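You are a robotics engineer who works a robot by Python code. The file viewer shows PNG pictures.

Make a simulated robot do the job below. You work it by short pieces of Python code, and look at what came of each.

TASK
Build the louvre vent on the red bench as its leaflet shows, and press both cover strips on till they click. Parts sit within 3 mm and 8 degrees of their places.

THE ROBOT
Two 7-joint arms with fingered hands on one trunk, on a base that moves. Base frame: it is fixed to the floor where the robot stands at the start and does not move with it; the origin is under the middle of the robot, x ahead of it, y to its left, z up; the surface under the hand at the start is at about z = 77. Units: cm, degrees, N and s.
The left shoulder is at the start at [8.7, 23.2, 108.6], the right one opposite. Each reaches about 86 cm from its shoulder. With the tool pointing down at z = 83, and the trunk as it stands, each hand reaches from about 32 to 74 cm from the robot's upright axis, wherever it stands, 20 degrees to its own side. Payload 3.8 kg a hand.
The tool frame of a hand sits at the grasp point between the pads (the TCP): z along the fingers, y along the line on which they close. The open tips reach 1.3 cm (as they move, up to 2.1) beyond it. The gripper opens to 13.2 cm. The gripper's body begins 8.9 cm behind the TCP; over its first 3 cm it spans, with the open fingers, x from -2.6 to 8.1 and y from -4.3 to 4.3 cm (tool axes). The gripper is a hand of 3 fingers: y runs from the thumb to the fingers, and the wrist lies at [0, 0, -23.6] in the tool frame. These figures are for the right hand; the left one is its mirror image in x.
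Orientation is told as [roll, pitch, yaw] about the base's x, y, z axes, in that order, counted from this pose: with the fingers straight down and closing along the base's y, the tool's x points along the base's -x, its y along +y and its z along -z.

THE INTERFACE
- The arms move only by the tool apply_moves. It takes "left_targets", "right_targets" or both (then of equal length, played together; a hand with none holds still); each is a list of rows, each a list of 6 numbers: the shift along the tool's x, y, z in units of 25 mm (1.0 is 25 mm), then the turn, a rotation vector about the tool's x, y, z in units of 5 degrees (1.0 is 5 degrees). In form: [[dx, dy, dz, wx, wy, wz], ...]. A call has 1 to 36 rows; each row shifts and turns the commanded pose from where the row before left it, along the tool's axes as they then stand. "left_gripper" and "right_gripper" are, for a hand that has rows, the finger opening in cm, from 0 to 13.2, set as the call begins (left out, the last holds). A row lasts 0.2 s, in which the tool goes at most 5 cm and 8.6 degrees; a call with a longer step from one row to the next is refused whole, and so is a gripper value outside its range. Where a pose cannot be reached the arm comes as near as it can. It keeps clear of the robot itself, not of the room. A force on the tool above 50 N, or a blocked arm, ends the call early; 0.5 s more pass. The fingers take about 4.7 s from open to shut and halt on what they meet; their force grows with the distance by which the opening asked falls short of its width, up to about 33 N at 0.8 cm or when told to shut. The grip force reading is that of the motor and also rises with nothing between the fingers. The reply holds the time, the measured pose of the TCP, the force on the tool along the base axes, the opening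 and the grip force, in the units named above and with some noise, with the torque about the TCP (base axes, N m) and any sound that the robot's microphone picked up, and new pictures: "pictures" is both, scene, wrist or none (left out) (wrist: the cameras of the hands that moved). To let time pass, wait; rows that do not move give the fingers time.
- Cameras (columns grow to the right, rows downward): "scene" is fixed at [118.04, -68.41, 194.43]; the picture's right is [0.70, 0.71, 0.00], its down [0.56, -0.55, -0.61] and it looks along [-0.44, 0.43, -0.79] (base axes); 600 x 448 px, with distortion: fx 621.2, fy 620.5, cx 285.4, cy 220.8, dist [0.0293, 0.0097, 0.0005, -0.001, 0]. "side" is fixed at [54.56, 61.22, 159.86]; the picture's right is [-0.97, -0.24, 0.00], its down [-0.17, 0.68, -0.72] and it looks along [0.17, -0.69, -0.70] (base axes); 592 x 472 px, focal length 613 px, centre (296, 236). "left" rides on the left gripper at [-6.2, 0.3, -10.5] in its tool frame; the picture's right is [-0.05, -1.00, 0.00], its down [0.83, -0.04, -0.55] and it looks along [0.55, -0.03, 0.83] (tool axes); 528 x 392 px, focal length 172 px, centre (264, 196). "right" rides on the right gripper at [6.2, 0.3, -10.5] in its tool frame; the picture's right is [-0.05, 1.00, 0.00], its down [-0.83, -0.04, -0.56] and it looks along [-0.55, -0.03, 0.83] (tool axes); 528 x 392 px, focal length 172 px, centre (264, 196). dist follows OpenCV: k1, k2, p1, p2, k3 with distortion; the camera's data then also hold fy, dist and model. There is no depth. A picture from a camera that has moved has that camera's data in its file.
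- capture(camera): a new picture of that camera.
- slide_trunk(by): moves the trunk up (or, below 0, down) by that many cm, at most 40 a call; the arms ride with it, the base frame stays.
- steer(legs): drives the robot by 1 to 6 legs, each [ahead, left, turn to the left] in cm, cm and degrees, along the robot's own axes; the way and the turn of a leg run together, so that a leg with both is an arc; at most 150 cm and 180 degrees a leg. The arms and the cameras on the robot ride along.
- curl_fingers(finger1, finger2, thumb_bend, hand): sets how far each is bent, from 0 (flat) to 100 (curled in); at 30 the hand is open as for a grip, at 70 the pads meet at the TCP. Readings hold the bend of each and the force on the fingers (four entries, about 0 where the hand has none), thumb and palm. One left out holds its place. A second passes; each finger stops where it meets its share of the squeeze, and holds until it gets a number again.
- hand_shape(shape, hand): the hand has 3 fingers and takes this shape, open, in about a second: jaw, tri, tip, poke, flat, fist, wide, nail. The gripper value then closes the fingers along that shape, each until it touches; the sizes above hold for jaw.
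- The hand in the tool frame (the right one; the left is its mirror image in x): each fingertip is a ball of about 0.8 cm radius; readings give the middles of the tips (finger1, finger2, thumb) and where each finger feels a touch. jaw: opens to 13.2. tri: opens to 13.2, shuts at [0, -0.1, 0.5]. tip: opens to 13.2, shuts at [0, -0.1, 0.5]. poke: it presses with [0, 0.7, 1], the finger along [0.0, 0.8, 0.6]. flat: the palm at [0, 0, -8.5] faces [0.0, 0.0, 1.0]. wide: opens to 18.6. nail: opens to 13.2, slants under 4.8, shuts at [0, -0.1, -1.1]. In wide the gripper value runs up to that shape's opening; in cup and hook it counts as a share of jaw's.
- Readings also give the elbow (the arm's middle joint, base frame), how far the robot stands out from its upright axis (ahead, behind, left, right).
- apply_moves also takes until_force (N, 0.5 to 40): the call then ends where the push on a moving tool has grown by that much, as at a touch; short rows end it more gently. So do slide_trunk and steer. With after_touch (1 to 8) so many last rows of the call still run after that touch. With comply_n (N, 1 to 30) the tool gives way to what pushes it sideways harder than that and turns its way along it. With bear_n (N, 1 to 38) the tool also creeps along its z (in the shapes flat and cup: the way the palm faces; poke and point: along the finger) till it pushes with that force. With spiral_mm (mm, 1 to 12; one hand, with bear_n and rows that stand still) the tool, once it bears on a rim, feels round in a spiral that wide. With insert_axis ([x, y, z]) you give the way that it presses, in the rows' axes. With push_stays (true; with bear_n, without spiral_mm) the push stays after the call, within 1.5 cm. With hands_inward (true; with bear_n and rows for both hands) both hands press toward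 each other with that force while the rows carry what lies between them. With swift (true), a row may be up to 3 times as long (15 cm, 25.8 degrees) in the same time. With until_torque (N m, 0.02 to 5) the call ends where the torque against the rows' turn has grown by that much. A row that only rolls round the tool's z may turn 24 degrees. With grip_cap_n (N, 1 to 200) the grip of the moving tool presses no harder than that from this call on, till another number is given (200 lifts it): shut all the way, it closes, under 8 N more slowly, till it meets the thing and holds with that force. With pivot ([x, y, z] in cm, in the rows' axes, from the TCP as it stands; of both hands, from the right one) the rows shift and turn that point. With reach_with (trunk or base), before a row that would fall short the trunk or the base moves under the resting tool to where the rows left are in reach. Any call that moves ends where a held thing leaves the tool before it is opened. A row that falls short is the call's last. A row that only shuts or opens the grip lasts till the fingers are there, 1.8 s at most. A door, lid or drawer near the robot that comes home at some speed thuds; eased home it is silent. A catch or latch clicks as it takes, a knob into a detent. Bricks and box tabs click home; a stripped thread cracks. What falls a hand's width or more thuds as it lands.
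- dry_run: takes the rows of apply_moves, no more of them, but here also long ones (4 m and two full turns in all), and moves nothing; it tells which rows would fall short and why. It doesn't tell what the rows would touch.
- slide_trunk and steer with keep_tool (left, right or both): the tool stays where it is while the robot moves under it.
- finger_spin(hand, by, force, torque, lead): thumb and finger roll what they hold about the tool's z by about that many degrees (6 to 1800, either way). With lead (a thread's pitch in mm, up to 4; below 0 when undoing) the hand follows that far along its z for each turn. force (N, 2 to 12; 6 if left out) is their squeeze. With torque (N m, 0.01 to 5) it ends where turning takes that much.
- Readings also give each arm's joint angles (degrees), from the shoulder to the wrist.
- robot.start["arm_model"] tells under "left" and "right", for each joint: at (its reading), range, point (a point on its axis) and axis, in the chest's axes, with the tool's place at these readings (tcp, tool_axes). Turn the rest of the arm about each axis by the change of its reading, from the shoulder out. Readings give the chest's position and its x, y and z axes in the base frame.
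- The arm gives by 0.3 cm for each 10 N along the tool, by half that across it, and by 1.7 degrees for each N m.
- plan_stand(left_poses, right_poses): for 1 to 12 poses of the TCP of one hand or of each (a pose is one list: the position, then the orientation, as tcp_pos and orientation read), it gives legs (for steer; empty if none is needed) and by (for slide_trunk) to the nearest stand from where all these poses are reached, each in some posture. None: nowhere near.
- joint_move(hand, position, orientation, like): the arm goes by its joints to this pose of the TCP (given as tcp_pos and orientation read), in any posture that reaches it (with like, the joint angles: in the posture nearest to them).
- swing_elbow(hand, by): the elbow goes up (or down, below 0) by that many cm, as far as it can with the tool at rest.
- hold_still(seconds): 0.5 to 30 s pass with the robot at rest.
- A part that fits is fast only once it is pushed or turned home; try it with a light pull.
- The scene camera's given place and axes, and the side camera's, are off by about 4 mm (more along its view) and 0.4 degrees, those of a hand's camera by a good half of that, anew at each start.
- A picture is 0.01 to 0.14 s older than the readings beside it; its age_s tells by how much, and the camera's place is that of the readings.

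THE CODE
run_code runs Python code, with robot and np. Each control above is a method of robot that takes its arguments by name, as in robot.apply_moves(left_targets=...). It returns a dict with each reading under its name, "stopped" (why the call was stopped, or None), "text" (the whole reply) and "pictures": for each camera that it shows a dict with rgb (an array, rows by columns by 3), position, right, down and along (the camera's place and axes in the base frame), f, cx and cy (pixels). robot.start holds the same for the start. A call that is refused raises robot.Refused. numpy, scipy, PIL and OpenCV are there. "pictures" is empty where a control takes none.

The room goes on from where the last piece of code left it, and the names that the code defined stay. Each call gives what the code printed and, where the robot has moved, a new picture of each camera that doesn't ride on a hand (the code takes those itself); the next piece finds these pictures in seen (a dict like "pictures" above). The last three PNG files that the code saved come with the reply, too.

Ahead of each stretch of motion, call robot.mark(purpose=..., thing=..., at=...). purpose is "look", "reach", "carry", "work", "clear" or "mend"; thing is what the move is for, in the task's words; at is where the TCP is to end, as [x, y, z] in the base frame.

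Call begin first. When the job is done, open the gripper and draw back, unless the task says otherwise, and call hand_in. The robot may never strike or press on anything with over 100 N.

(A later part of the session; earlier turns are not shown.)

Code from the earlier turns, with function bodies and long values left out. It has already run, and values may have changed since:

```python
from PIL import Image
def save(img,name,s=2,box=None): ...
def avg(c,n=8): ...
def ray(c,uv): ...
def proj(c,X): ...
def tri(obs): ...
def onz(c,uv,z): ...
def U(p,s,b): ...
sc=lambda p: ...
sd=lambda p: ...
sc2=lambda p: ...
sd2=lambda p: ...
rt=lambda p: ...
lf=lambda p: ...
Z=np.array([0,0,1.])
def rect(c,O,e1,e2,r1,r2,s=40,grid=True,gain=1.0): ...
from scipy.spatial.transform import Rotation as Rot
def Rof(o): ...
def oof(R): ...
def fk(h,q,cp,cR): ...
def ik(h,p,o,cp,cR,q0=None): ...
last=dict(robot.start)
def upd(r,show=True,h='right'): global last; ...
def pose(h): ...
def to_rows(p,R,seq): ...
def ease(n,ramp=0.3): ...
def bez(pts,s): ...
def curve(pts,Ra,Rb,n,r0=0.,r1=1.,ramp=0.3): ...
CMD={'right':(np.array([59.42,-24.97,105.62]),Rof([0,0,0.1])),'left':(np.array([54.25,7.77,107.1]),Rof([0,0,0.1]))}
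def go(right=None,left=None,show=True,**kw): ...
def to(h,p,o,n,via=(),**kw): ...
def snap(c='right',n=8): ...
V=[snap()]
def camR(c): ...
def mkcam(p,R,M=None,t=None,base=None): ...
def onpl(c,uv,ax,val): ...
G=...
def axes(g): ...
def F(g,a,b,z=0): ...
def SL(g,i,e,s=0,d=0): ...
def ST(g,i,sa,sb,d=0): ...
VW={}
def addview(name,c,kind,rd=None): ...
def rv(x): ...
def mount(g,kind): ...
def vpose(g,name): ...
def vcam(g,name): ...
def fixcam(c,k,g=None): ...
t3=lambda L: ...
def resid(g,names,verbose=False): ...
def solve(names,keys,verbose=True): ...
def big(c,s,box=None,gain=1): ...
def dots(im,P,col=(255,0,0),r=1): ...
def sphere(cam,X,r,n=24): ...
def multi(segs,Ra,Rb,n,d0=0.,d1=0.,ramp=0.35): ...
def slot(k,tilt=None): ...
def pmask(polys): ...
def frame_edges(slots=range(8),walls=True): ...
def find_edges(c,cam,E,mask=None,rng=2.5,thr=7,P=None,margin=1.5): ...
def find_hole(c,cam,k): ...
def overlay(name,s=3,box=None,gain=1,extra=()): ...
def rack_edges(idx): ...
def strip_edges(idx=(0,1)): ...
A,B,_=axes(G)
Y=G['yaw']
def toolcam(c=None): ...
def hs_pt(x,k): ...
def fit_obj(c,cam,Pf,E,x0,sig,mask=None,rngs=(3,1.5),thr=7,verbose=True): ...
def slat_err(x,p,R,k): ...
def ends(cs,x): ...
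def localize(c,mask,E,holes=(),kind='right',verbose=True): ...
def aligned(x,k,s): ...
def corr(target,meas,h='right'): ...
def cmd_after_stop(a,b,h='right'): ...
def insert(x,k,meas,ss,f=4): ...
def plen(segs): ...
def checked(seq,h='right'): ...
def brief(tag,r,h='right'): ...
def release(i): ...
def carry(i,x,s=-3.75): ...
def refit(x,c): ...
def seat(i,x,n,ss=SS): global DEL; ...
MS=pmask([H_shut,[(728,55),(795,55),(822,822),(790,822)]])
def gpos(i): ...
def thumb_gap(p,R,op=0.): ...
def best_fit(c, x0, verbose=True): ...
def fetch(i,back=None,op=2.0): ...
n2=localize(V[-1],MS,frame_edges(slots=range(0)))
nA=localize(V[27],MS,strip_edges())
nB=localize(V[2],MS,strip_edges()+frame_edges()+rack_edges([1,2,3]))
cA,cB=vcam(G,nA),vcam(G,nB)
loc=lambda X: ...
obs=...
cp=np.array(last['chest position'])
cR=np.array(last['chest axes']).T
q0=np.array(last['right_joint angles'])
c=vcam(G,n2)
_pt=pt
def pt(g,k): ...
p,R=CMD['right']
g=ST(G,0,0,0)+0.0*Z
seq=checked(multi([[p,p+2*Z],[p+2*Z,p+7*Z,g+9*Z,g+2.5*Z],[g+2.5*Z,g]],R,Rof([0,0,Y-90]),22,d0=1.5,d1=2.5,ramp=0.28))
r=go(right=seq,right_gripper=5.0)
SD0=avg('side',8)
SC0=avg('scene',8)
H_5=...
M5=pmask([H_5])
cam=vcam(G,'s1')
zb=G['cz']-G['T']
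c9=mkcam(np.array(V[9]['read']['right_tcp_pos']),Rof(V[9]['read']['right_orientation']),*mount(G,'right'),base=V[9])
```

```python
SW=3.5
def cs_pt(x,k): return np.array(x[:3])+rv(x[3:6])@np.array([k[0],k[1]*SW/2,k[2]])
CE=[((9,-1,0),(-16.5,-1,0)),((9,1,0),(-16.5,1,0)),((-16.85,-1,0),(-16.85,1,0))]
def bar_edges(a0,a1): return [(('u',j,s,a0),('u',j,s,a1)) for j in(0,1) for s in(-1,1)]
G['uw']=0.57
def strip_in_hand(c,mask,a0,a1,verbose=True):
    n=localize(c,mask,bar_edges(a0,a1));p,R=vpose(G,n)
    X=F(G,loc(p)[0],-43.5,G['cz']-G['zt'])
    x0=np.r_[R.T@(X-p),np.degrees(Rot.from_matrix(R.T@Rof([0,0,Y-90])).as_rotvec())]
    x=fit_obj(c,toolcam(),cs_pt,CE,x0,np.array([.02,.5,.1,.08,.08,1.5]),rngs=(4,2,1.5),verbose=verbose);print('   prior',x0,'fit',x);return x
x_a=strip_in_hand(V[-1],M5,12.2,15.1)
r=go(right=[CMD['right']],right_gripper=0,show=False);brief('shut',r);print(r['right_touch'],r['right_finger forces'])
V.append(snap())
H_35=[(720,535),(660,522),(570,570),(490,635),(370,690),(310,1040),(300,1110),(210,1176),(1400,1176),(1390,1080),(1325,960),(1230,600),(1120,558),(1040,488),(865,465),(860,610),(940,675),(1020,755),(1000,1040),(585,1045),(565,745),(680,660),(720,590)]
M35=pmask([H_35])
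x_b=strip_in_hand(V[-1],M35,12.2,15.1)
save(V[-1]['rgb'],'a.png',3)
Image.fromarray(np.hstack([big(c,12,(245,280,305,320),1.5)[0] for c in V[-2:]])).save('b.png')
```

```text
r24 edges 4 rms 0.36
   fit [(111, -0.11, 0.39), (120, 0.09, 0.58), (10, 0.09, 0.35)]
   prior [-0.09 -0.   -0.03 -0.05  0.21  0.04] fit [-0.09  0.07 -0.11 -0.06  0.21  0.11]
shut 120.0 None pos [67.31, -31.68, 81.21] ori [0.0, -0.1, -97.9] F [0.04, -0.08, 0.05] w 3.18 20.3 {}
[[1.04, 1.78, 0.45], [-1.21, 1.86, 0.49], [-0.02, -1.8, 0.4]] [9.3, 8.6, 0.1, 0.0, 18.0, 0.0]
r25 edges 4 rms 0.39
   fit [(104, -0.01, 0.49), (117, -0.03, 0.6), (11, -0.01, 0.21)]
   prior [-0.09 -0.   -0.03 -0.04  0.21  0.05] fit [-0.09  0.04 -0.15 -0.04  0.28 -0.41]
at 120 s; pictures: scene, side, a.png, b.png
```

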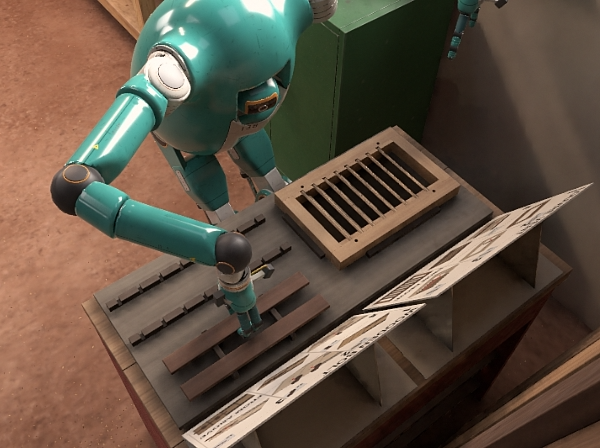

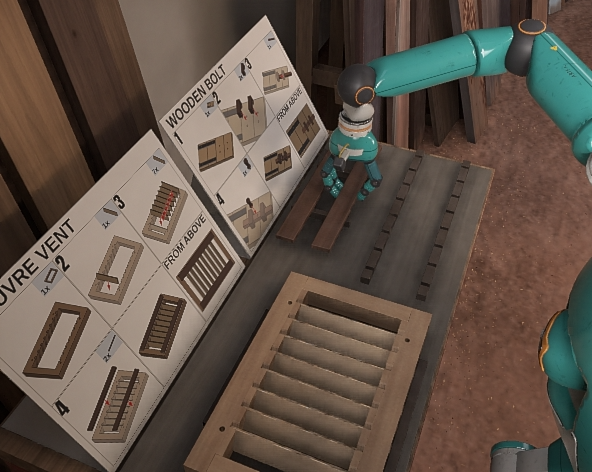

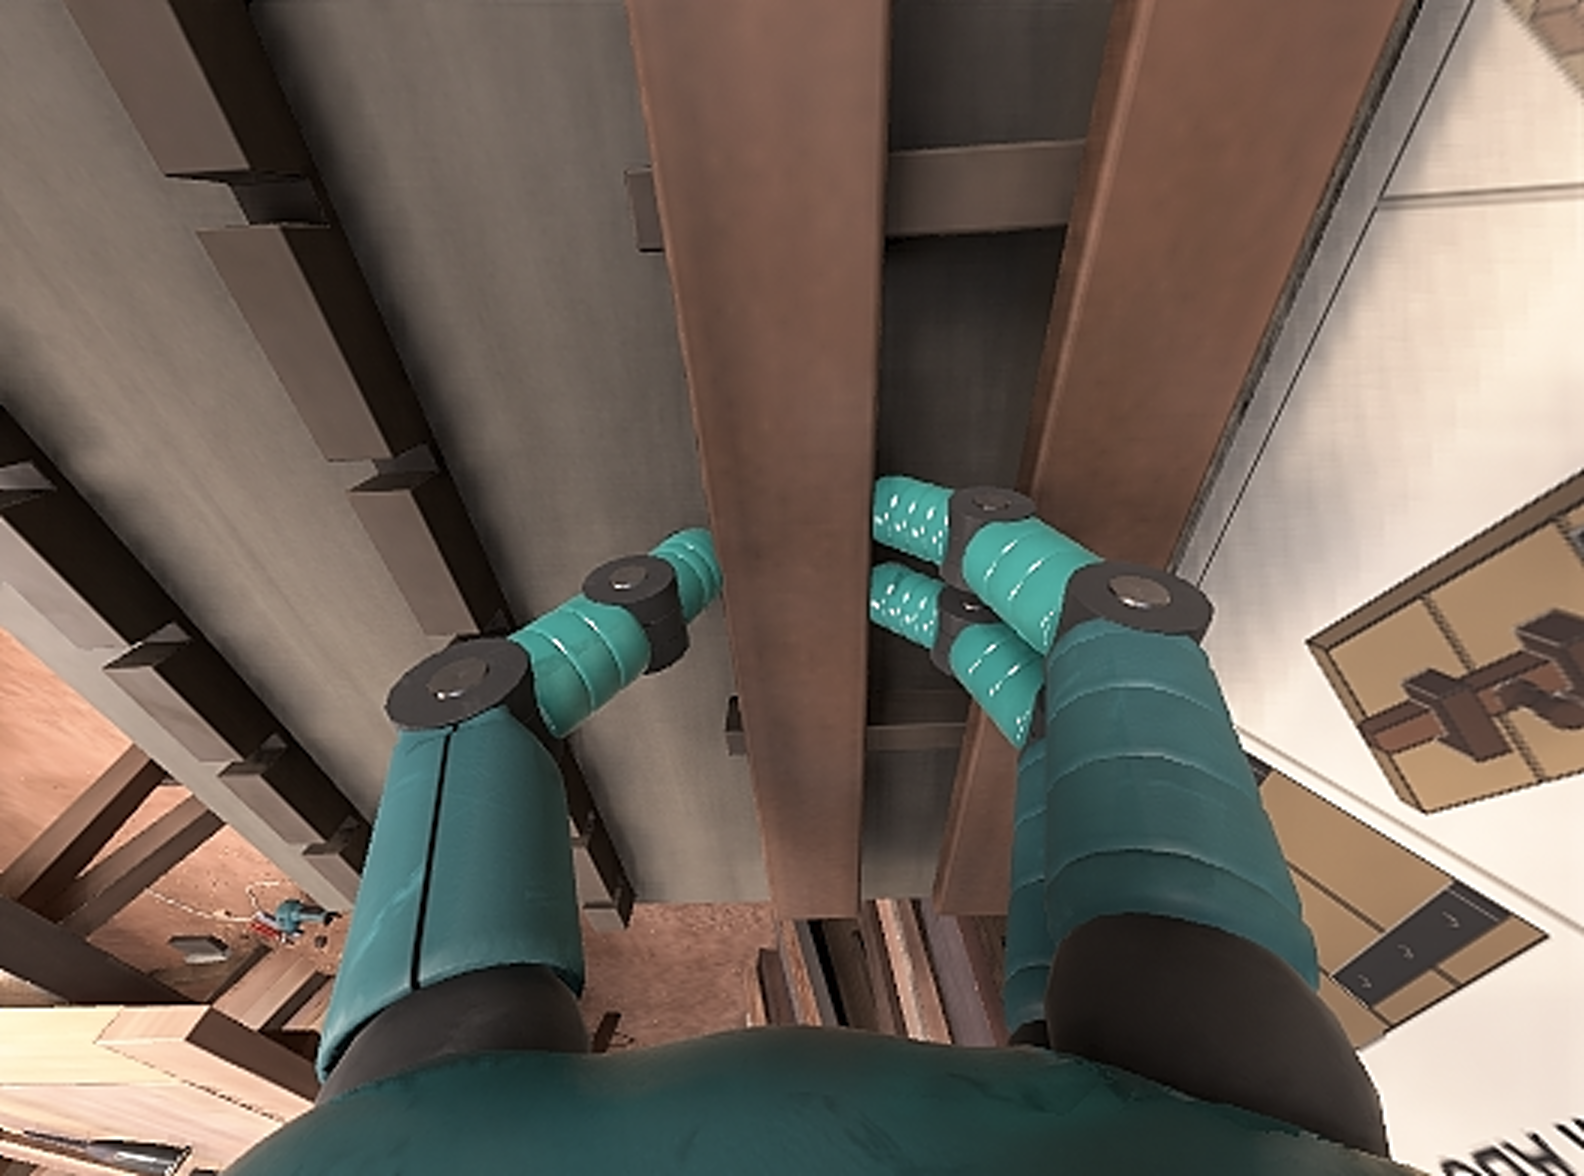

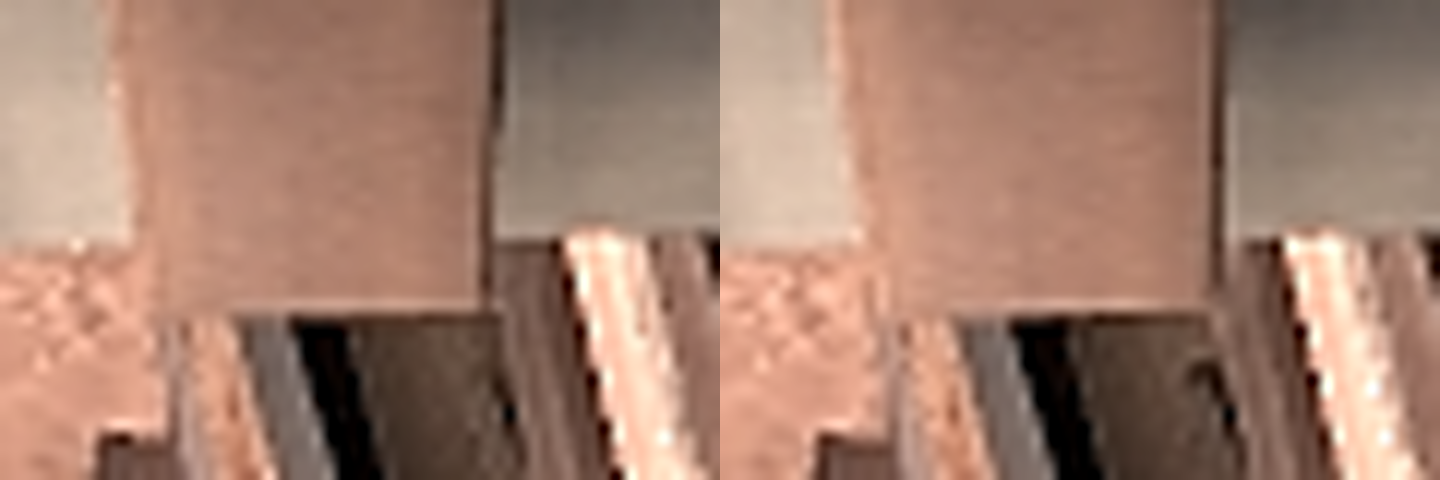

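```python
Rc=Rof([0,0,Y-90])
def saligned(x,side,h):
    Rt=Rc@rv(x[3:6]).T;return F(G,side*G['ha'],0,h)-Rt@x[:3],Rt
def strip_err(x,p,R,side):
    return {nm:(loc(p+R@cs_pt(x,(12*s,0,2.3)))-np.array([side*G['ha'],12*s,0])).round(3).tolist() for nm,s in(('left dowel tip',1),('right dowel tip',-1))}
xs1=x_b.copy();xs1[0]=-0.08
p,R=CMD['right'];q,Rq=saligned(xs1,-1,3.1)
seq=checked(multi([[p,p+3*Z],[p+3*Z,p+11*Z,q+6*Z,q+1.2*Z],[q+1.2*Z,q]],R,Rq,20,d0=3,d1=2,ramp=0.4))
print([loc(a).round(1).tolist() for a,_ in seq[:9]])
robot.mark(purpose='carry',thing='first cover strip',at=saligned(xs1,-1,1.4)[0].tolist())
r=go(right=seq)
V.append(snap());save(V[-1]['rgb'],'a.png',3)
SD=avg('side',8);SC=avg('scene',8);save(SD['rgb'],'b.png',5,(170,255,450,472));save(SC['rgb'],'c.png',6,(265,115,475,285))
```

```text
[[10.1, -43.5, -0.4], [10.1, -43.5, 0.7], [10.1, -43.5, 2.4], [9.6, -42.4, 4.1], [8.6, -40.2, 5.3], [7.4, -37.5, 6.2], [5.8, -34.2, 6.9], [4.2, -30.5, 7.4], [2.4, -26.7, 7.7]]
t 124.5 stop None tcp_pos=[53.3, 14.28, 85.01] orientation=[0.0, -0.3, -98.5] wrist_force=[0.4, 0.1, -1.6] ft_torque=[-0.01, -0.01, 0.0] grip_width=3.18 grip_force=19.7
    {'right_touch': [[1.05, 1.85, 0.47], [-1.27, 1.87, 0.44], [-0.06, -1.73, 0.44]], "right joints allow a turn about the tool's z of": [60.0, -280.0]}
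    right meas-target [-0.23  0.02 -0.14] [ 0.03 -0.02 -0.14]
at 124 s; pictures: scene, side, a.png, b.png, c.png
```

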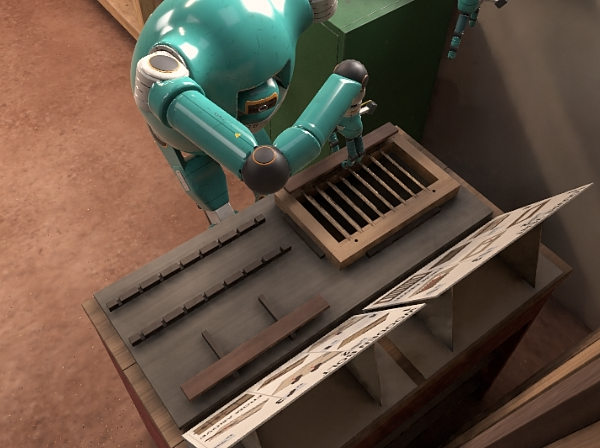

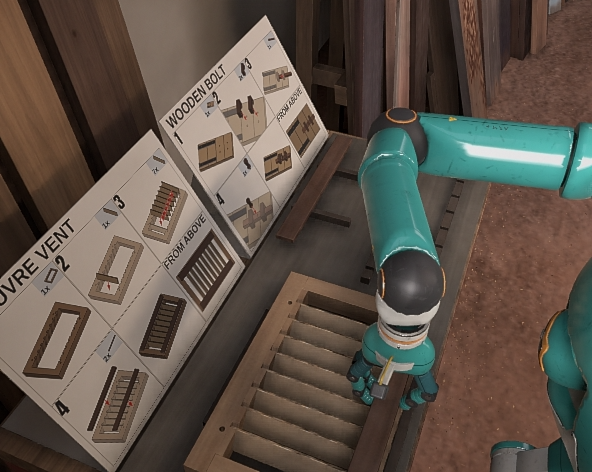

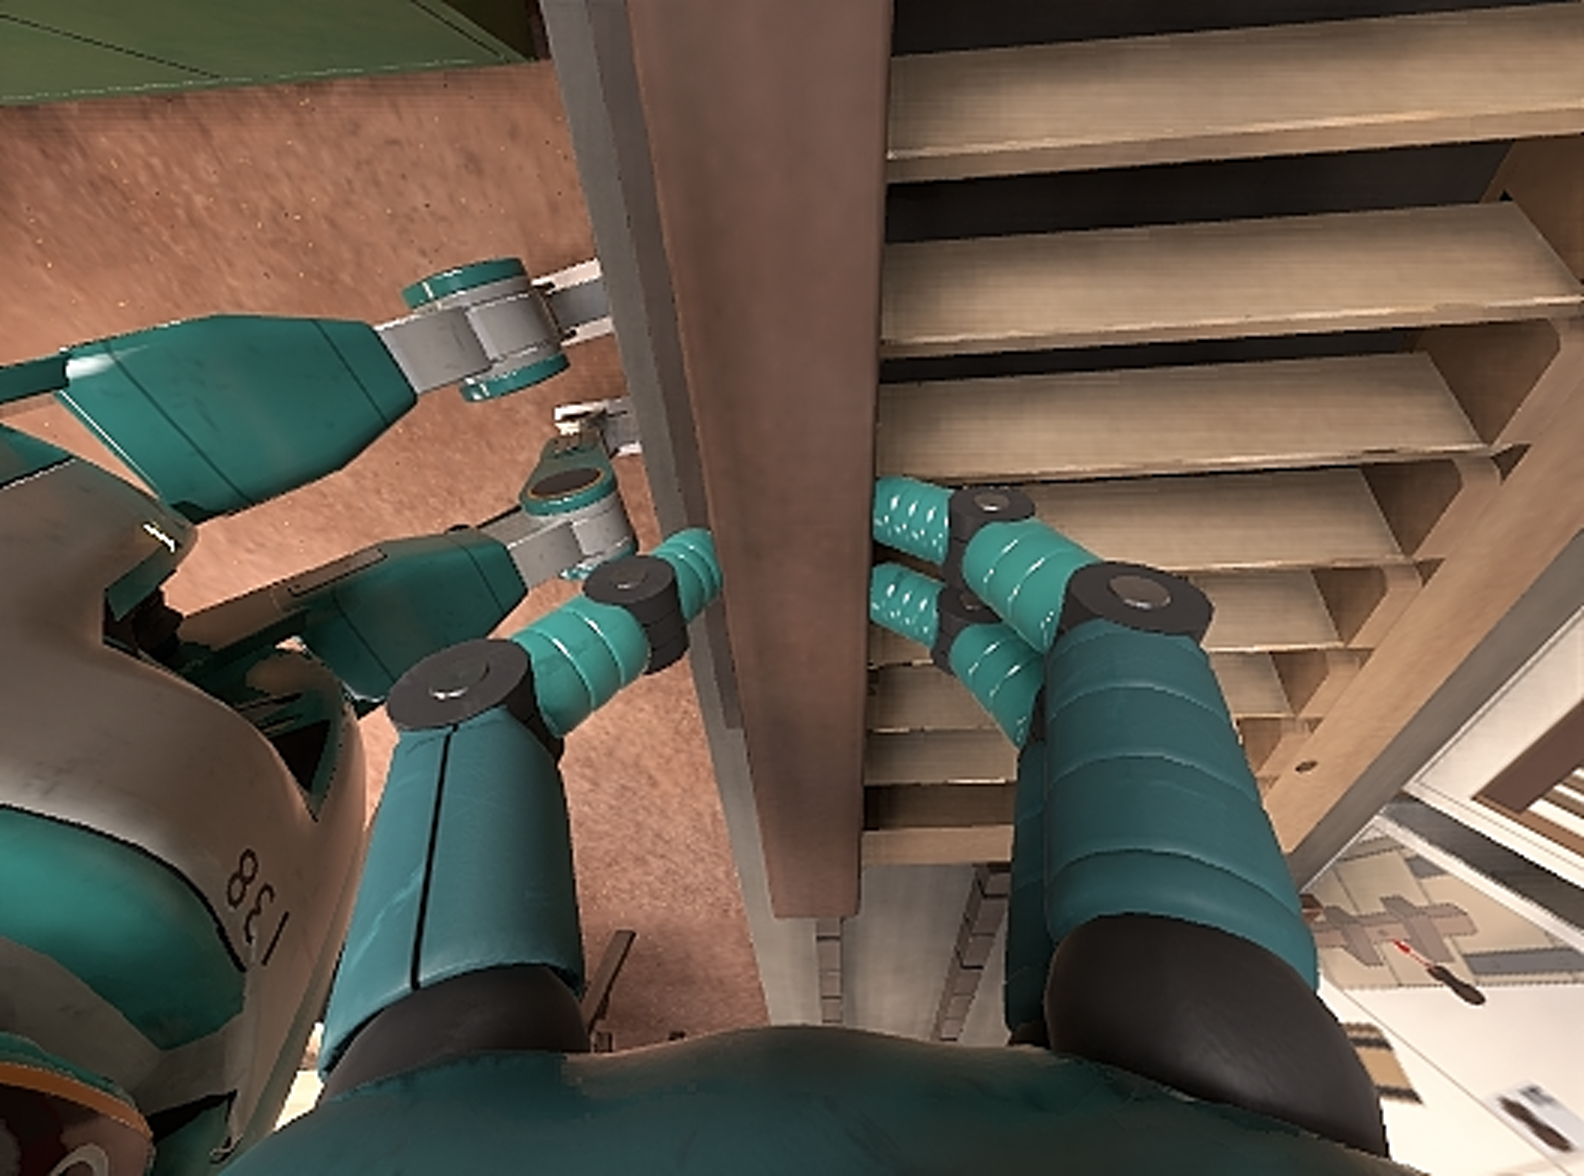

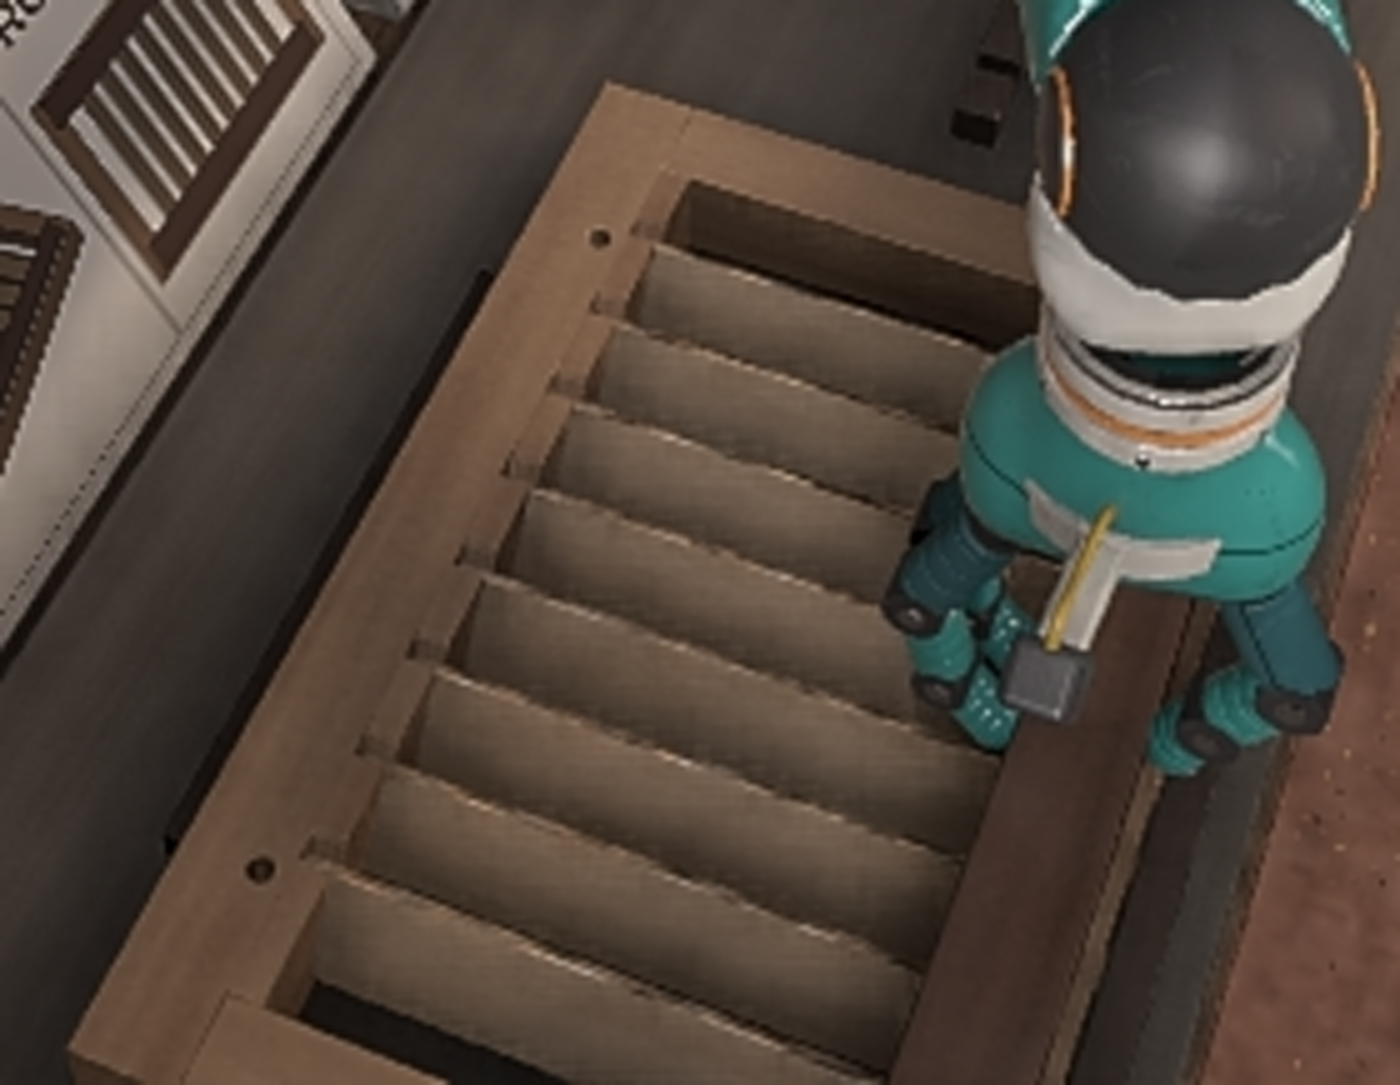

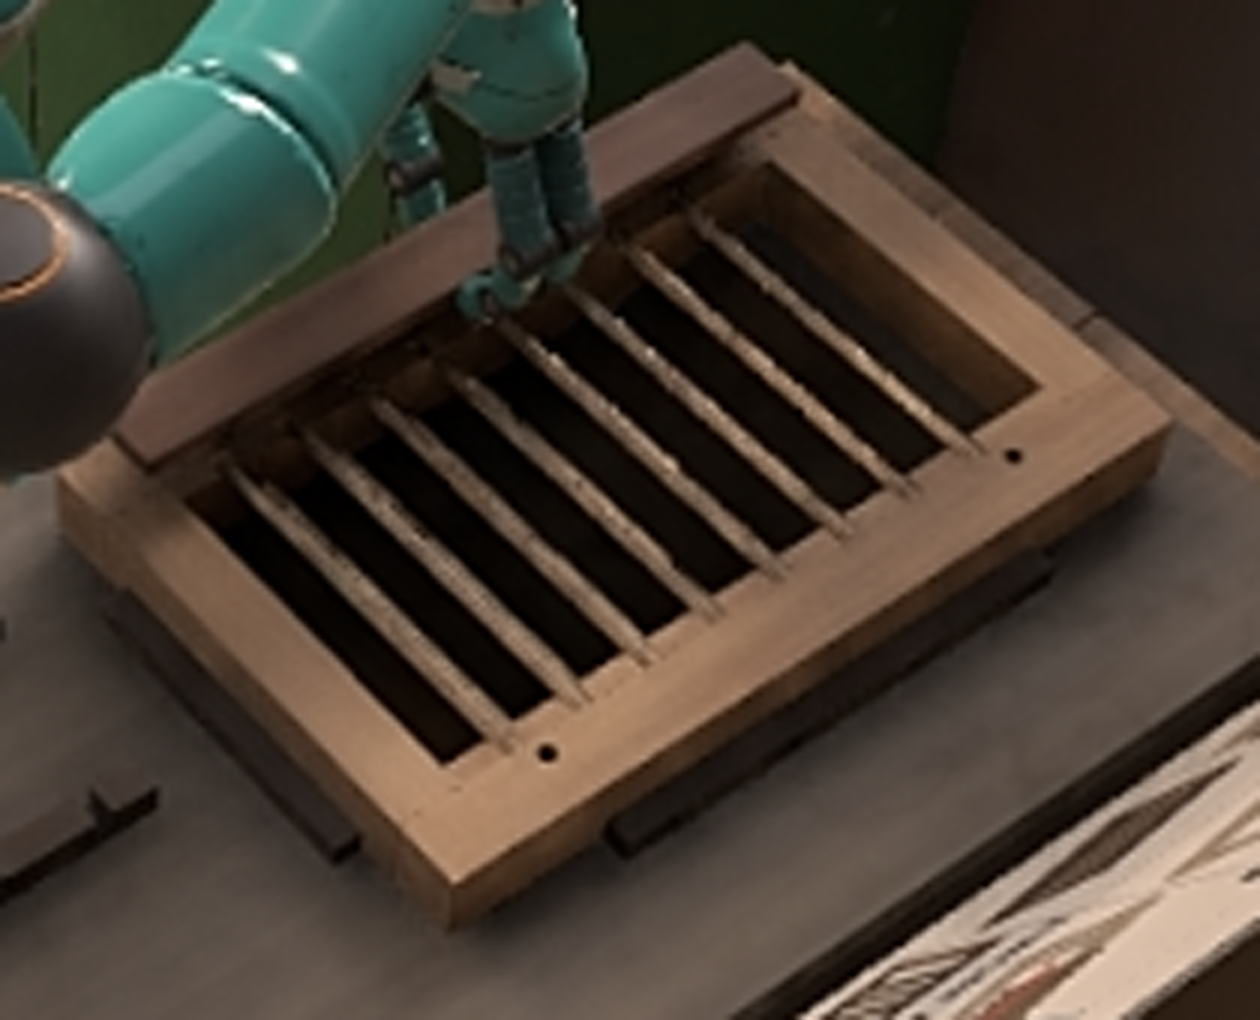

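```python
X,e=tri([(vcam(G,'r2'),(1380/3,84/3)),(vcam(G,'l0'),lf((266,187))),(vcam(G,'r1'),(1337/3,100/3))]);print(loc(X),e)
G.update(ka=loc(X)[0],kb=loc(X)[1],kz=loc(X)[2],qy=-0.03,qs=0.47)
_pt2=pt
def pt(g,k):
    if k[0]=='k': return F(g,-k[1]*g['ka'],-k[2]*g['kb'],g['kz'])
    if k[0]=='q': # seated slat: index, a, face, depth
        y=g['qy']+k[3]*g['st']/2;s=g['qs']+k[4]*g['sh'];t=np.radians(35)
        return F(g,k[2],g['b0']+k[1]*g['pitch']+y*np.cos(t)+s*np.sin(t),y*np.sin(t)-s*np.cos(t))
    return _pt2(g,k)
KE=lambda s:[(('k',s,-1),('k',s,1))]
for nme in ('r2','l0','r1'):
    VW[nme]['edges']=[e for e in VW[nme]['edges'] if e[0][0]!='k']+find_edges(VW[nme]['c'],vcam(G,nme),KE(-1),None,rng=2,thr=4)
VW['r2']['pts'].append((('k',-1,-1),(1380/3,84/3)));VW['l0']['pts'].append((('k',-1,-1),lf((266,187))))
solve(['r2','l0','r1'],['ka','kb','kz']);print(G['ka'],G['kb'],G['kz'])
H_strip=[(622,0),(897,0),(862,922),(772,922)]
MC=pmask([H_35,H_strip])
QE=[(('q',k,-7.5,1,1),('q',k,7.5,1,1)) for k in(4,5,6)]+[(('q',k,-7.5,-1,0),('q',k,7.5,-1,0)) for k in(5,6)]
cS=V[-1]
x1=fit_obj(cS,toolcam(),cs_pt,CE,xs1,np.array([.005,.5,.1,.02,.3,1.5]),rngs=(3,2,1.5),thr=5);print(xs1,x1)
for nm,E in [('reading',[]),('frame',frame_edges(slots=[],walls=False)),('frame+cleat',frame_edges(slots=[],walls=False)+KE(-1)),('all',frame_edges(slots=[],walls=False)+KE(-1)+QE)]:
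    n=localize(cS,MC,E,holes=[('h',1,-1)] if E else []);print(nm,strip_err(x1,*vpose(G,n),-1),oof(vpose(G,n)[1]))
Image.fromarray(overlay(n)).save('a.png')
meas=vpose(G,n)
cam=fixcam(SC,'scene');im,T=big(SC,10,(270,115,410,205),1.6)
dots(im,T(proj(cam,[meas[0]+meas[1]@cs_pt(x1,(u,s,z)) for u in(-16.95,16.95) for s,z in((-1,0),(1,0),(1,1))])),r=2);Image.fromarray(im).save('b.png')
cam=fixcam(SD,'side');im,T=big(SD,10,(330,370,430,472),1.8)
dots(im,T(proj(cam,[meas[0]+meas[1]@cs_pt(x1,(u,s,z)) for u in range(-4,14) for s,z in((-1,0),(1,0),(1,1))])),r=2);Image.fromarray(im).save('c.png')
```

```text
[-13.66 -11.09  -2.32] [0.04, 0.06, 0.03]
r2 pts rms 0.44 max 1.53 ('c', 1, -1, 1)
r2 edges 47 rms 0.28
l0 pts rms 0.5 max 1.58 ('k', -1, -1)
l0 edges 1 rms 0.52
r1 pts rms 0.44 max 1.23 ('i', 1, 1)
r1 edges 35 rms 0.4
-13.723873226945354 -10.801968659543556 -2.665932995441384
   fit [(119, -0.0, 0.34), (120, 0.02, 0.69), (10, 0.06, 0.43)]
[-0.08  0.04 -0.15 -0.04  0.28 -0.41] [-0.08  0.04 -0.19 -0.04  0.58 -0.34]
reading {'left dowel tip': [-0.142, 0.084, 0.8], 'right dowel tip': [-0.202, 0.085, 0.706]} [ -0.04  -0.35 -98.44]
r27 pts rms 0.22 max 0.54 ('h', 1, -1)
r27 edges 7 rms 0.19
frame {'left dowel tip': [-0.208, 0.101, 0.726], 'right dowel tip': [-0.223, 0.101, 0.675]} [ -0.07  -0.46 -98.33]
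r28 pts rms 0.23 max 0.55 ('h', 1, -1)
r28 edges 8 rms 0.28
frame+cleat {'left dowel tip': [-0.184, 0.097, 0.709], 'right dowel tip': [-0.211, 0.097, 0.667]} [ -0.07  -0.48 -98.36]
r29 pts rms 0.43 max 0.67 ('h', 1, -1)
r29 edges 13 rms 0.58
all {'left dowel tip': [-0.175, 0.052, 0.645], 'right dowel tip': [-0.204, 0.052, 0.651]} [ -0.01  -0.59 -98.37]
at 124 s; pictures: a.png, b.png, c.png
```

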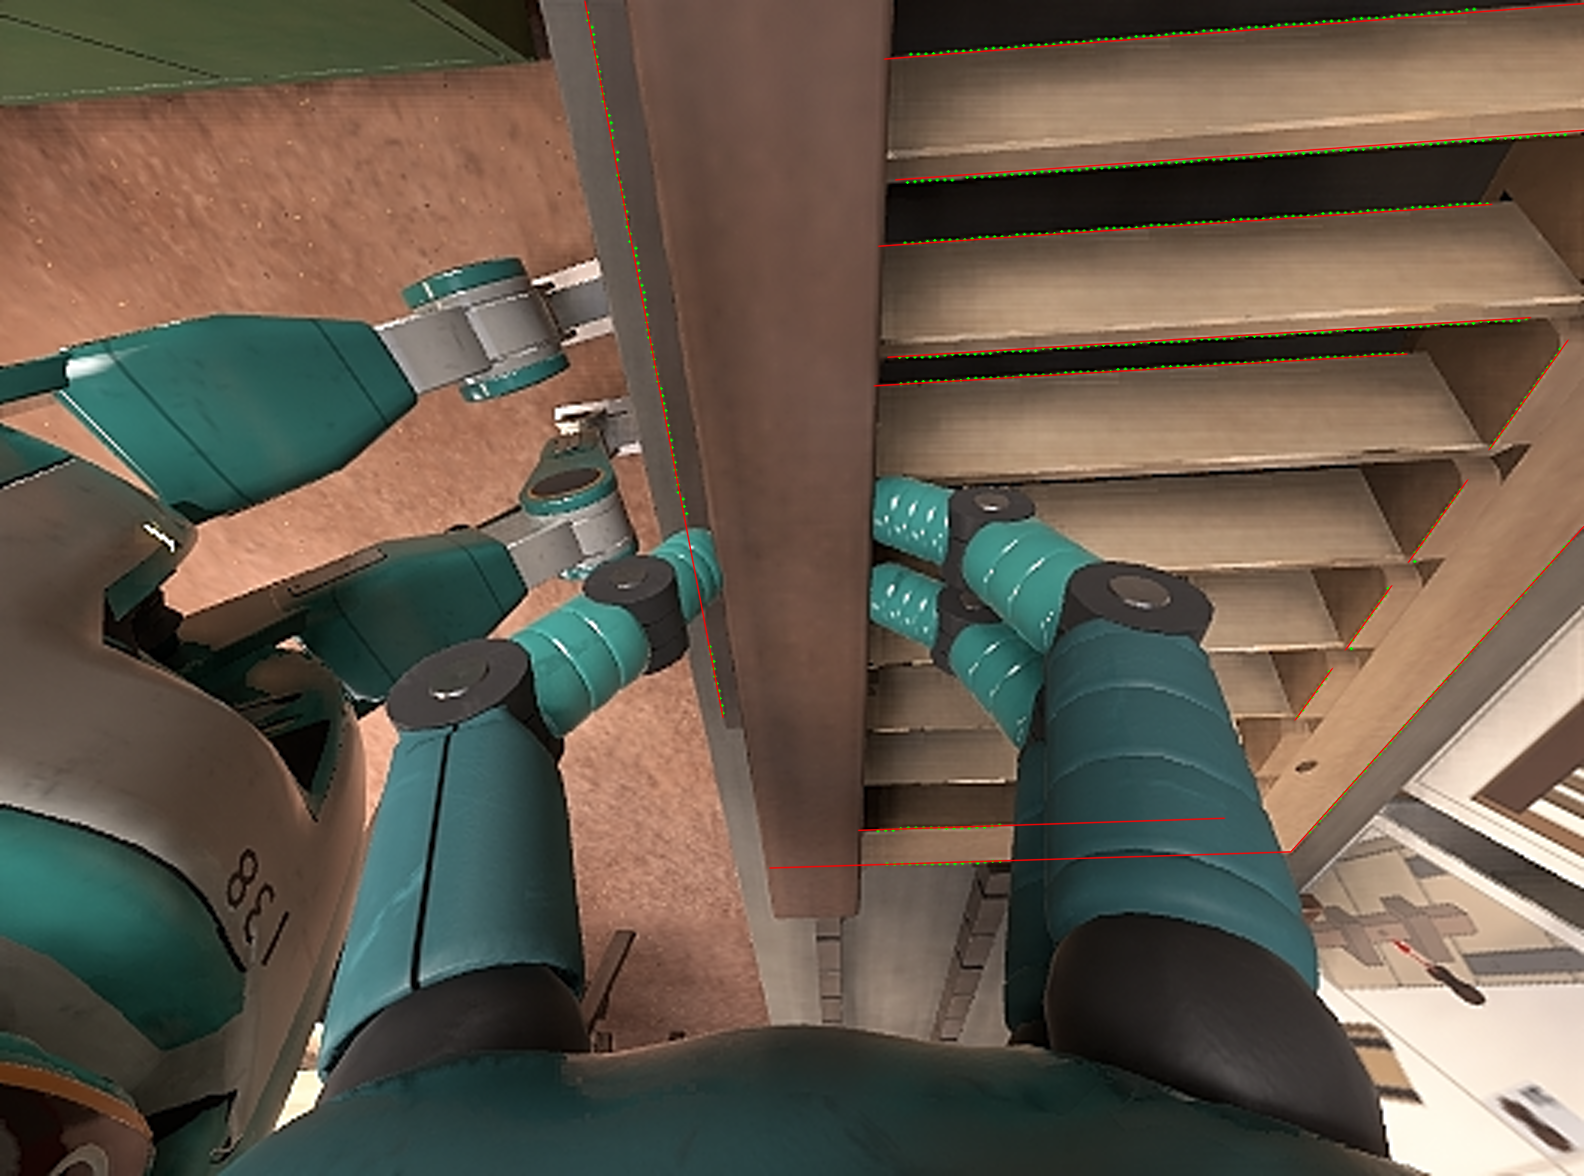

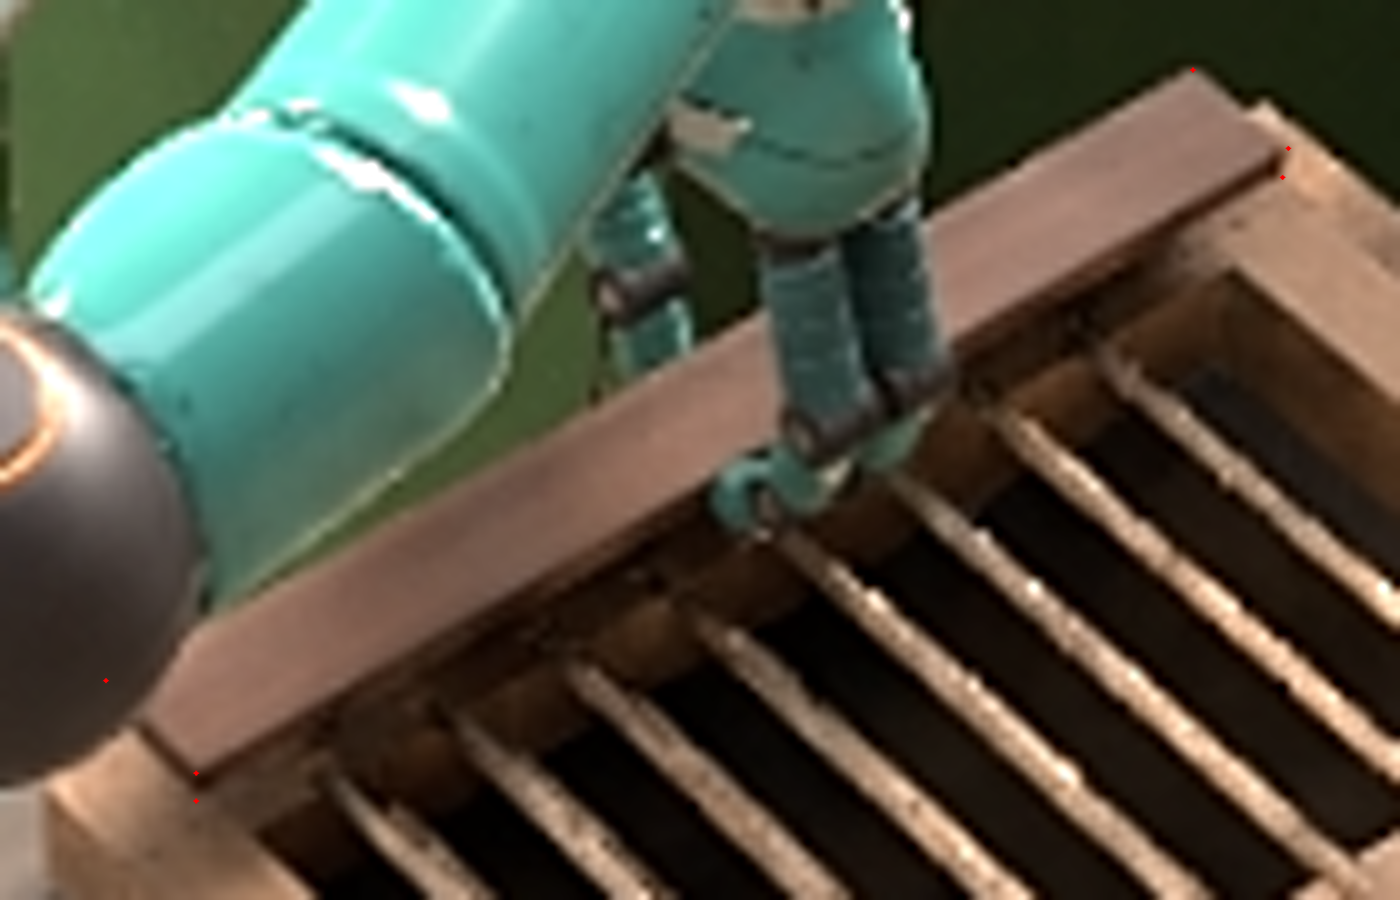

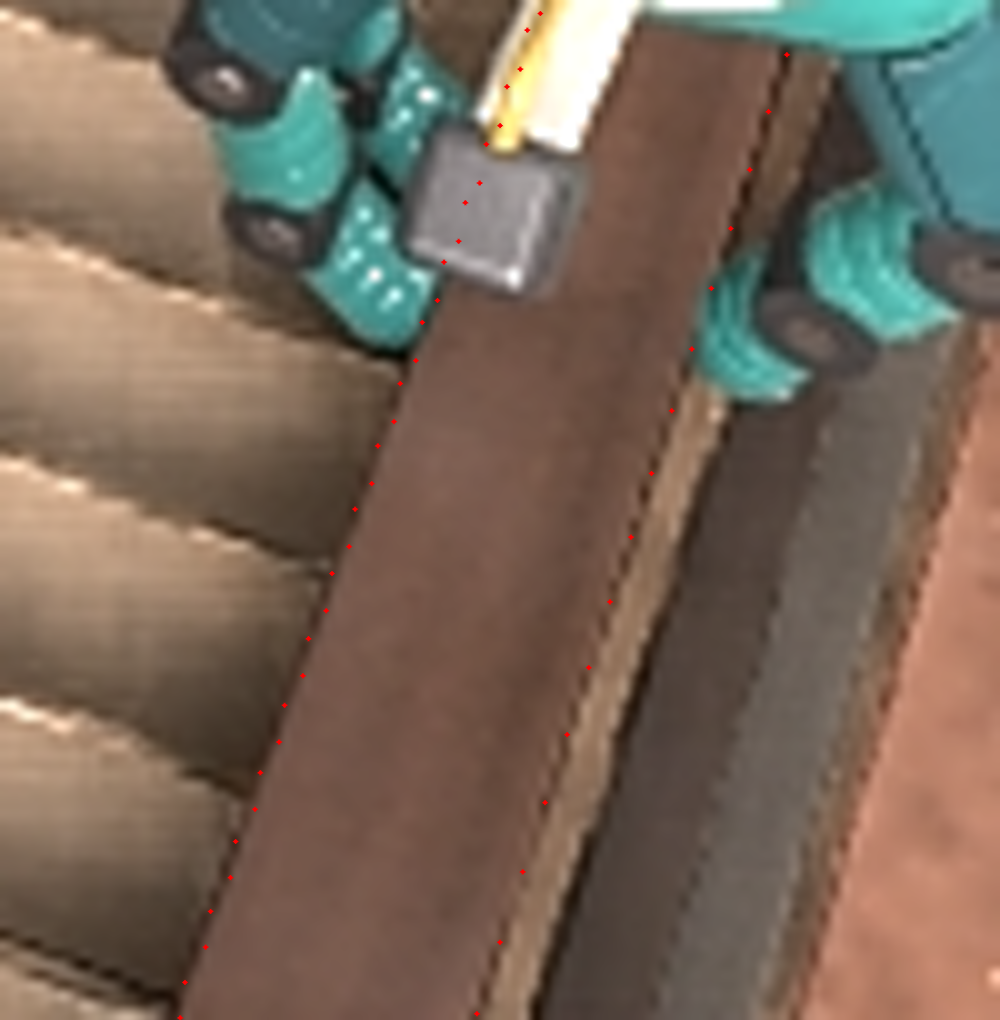

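```python
def lower(x,side,meas,hs,f=6):
    seq=[corr(saligned(x,side,h),meas) for h in hs]
    r=go(right=seq,until_force=f,show=False)
    print('lower:',r['time_s'],r['stopped'] and r['stopped'][:70],loc(r['right_tcp_pos']),r['right_wrist_force'],r['right_ft_torque'],r['right_grip_width'],{k:v for k,v in r.items() if k not in robot.start and not k.startswith('stopped')})
    if r['stopped']: cmd_after_stop(*seq[-2:])
    return r
x1[4]=0.5
DELS=(CMD['right'][0]-meas[0],CMD['right'][1]@meas[1].T)
r=lower(x1,-1,meas,[2.85,2.65,2.45,2.25,2.0,1.75,1.55,1.4])
V.append(snap());save(V[-1]['rgb'],'a.png',3)
ALL=frame_edges(slots=[],walls=False)
x1b=fit_obj(V[-1],toolcam(),cs_pt,CE,x1,np.array([.005,.5,.3,.02,1,1.5]),rngs=(4,2,1.5),thr=5);print(x1b)
n=localize(V[-1],MC,ALL+KE(-1)+QE,holes=[('h',1,-1)]);print(strip_err(x1b,*vpose(G,n),-1))
SD=avg('side',8);SC=avg('scene',8);save(SD['rgb'],'b.png',5,(170,255,450,472));save(SC['rgb'],'c.png',6,(265,115,475,285))
```

```text
lower: 126.5 None [-9.77 -0.02  1.29] [0.3, 0.3, -1.6] [0.02, 0.01, 0.04] 3.16 {'right_touch': [[1.13, 1.75, 0.5], [-1.17, 1.75, 0.51], [-0.09, -1.78, 0.34]], "right joints allow a turn about the tool's z of": [60.0, -280.0]}
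   fit [(121, -0.07, 0.38), (120, 0.1, 0.69), (11, 0.2, 0.56)]
[-0.08  0.03 -0.26 -0.04  0.29 -0.2 ]
r30 pts rms 0.44 max 0.66 ('h', 1, -1)
r30 edges 15 rms 0.56
{'left dowel tip': [0.026, -0.029, -0.834], 'right dowel tip': [-0.029, -0.029, -0.694]}
at 127 s; pictures: scene, side, a.png, b.png, c.png
```

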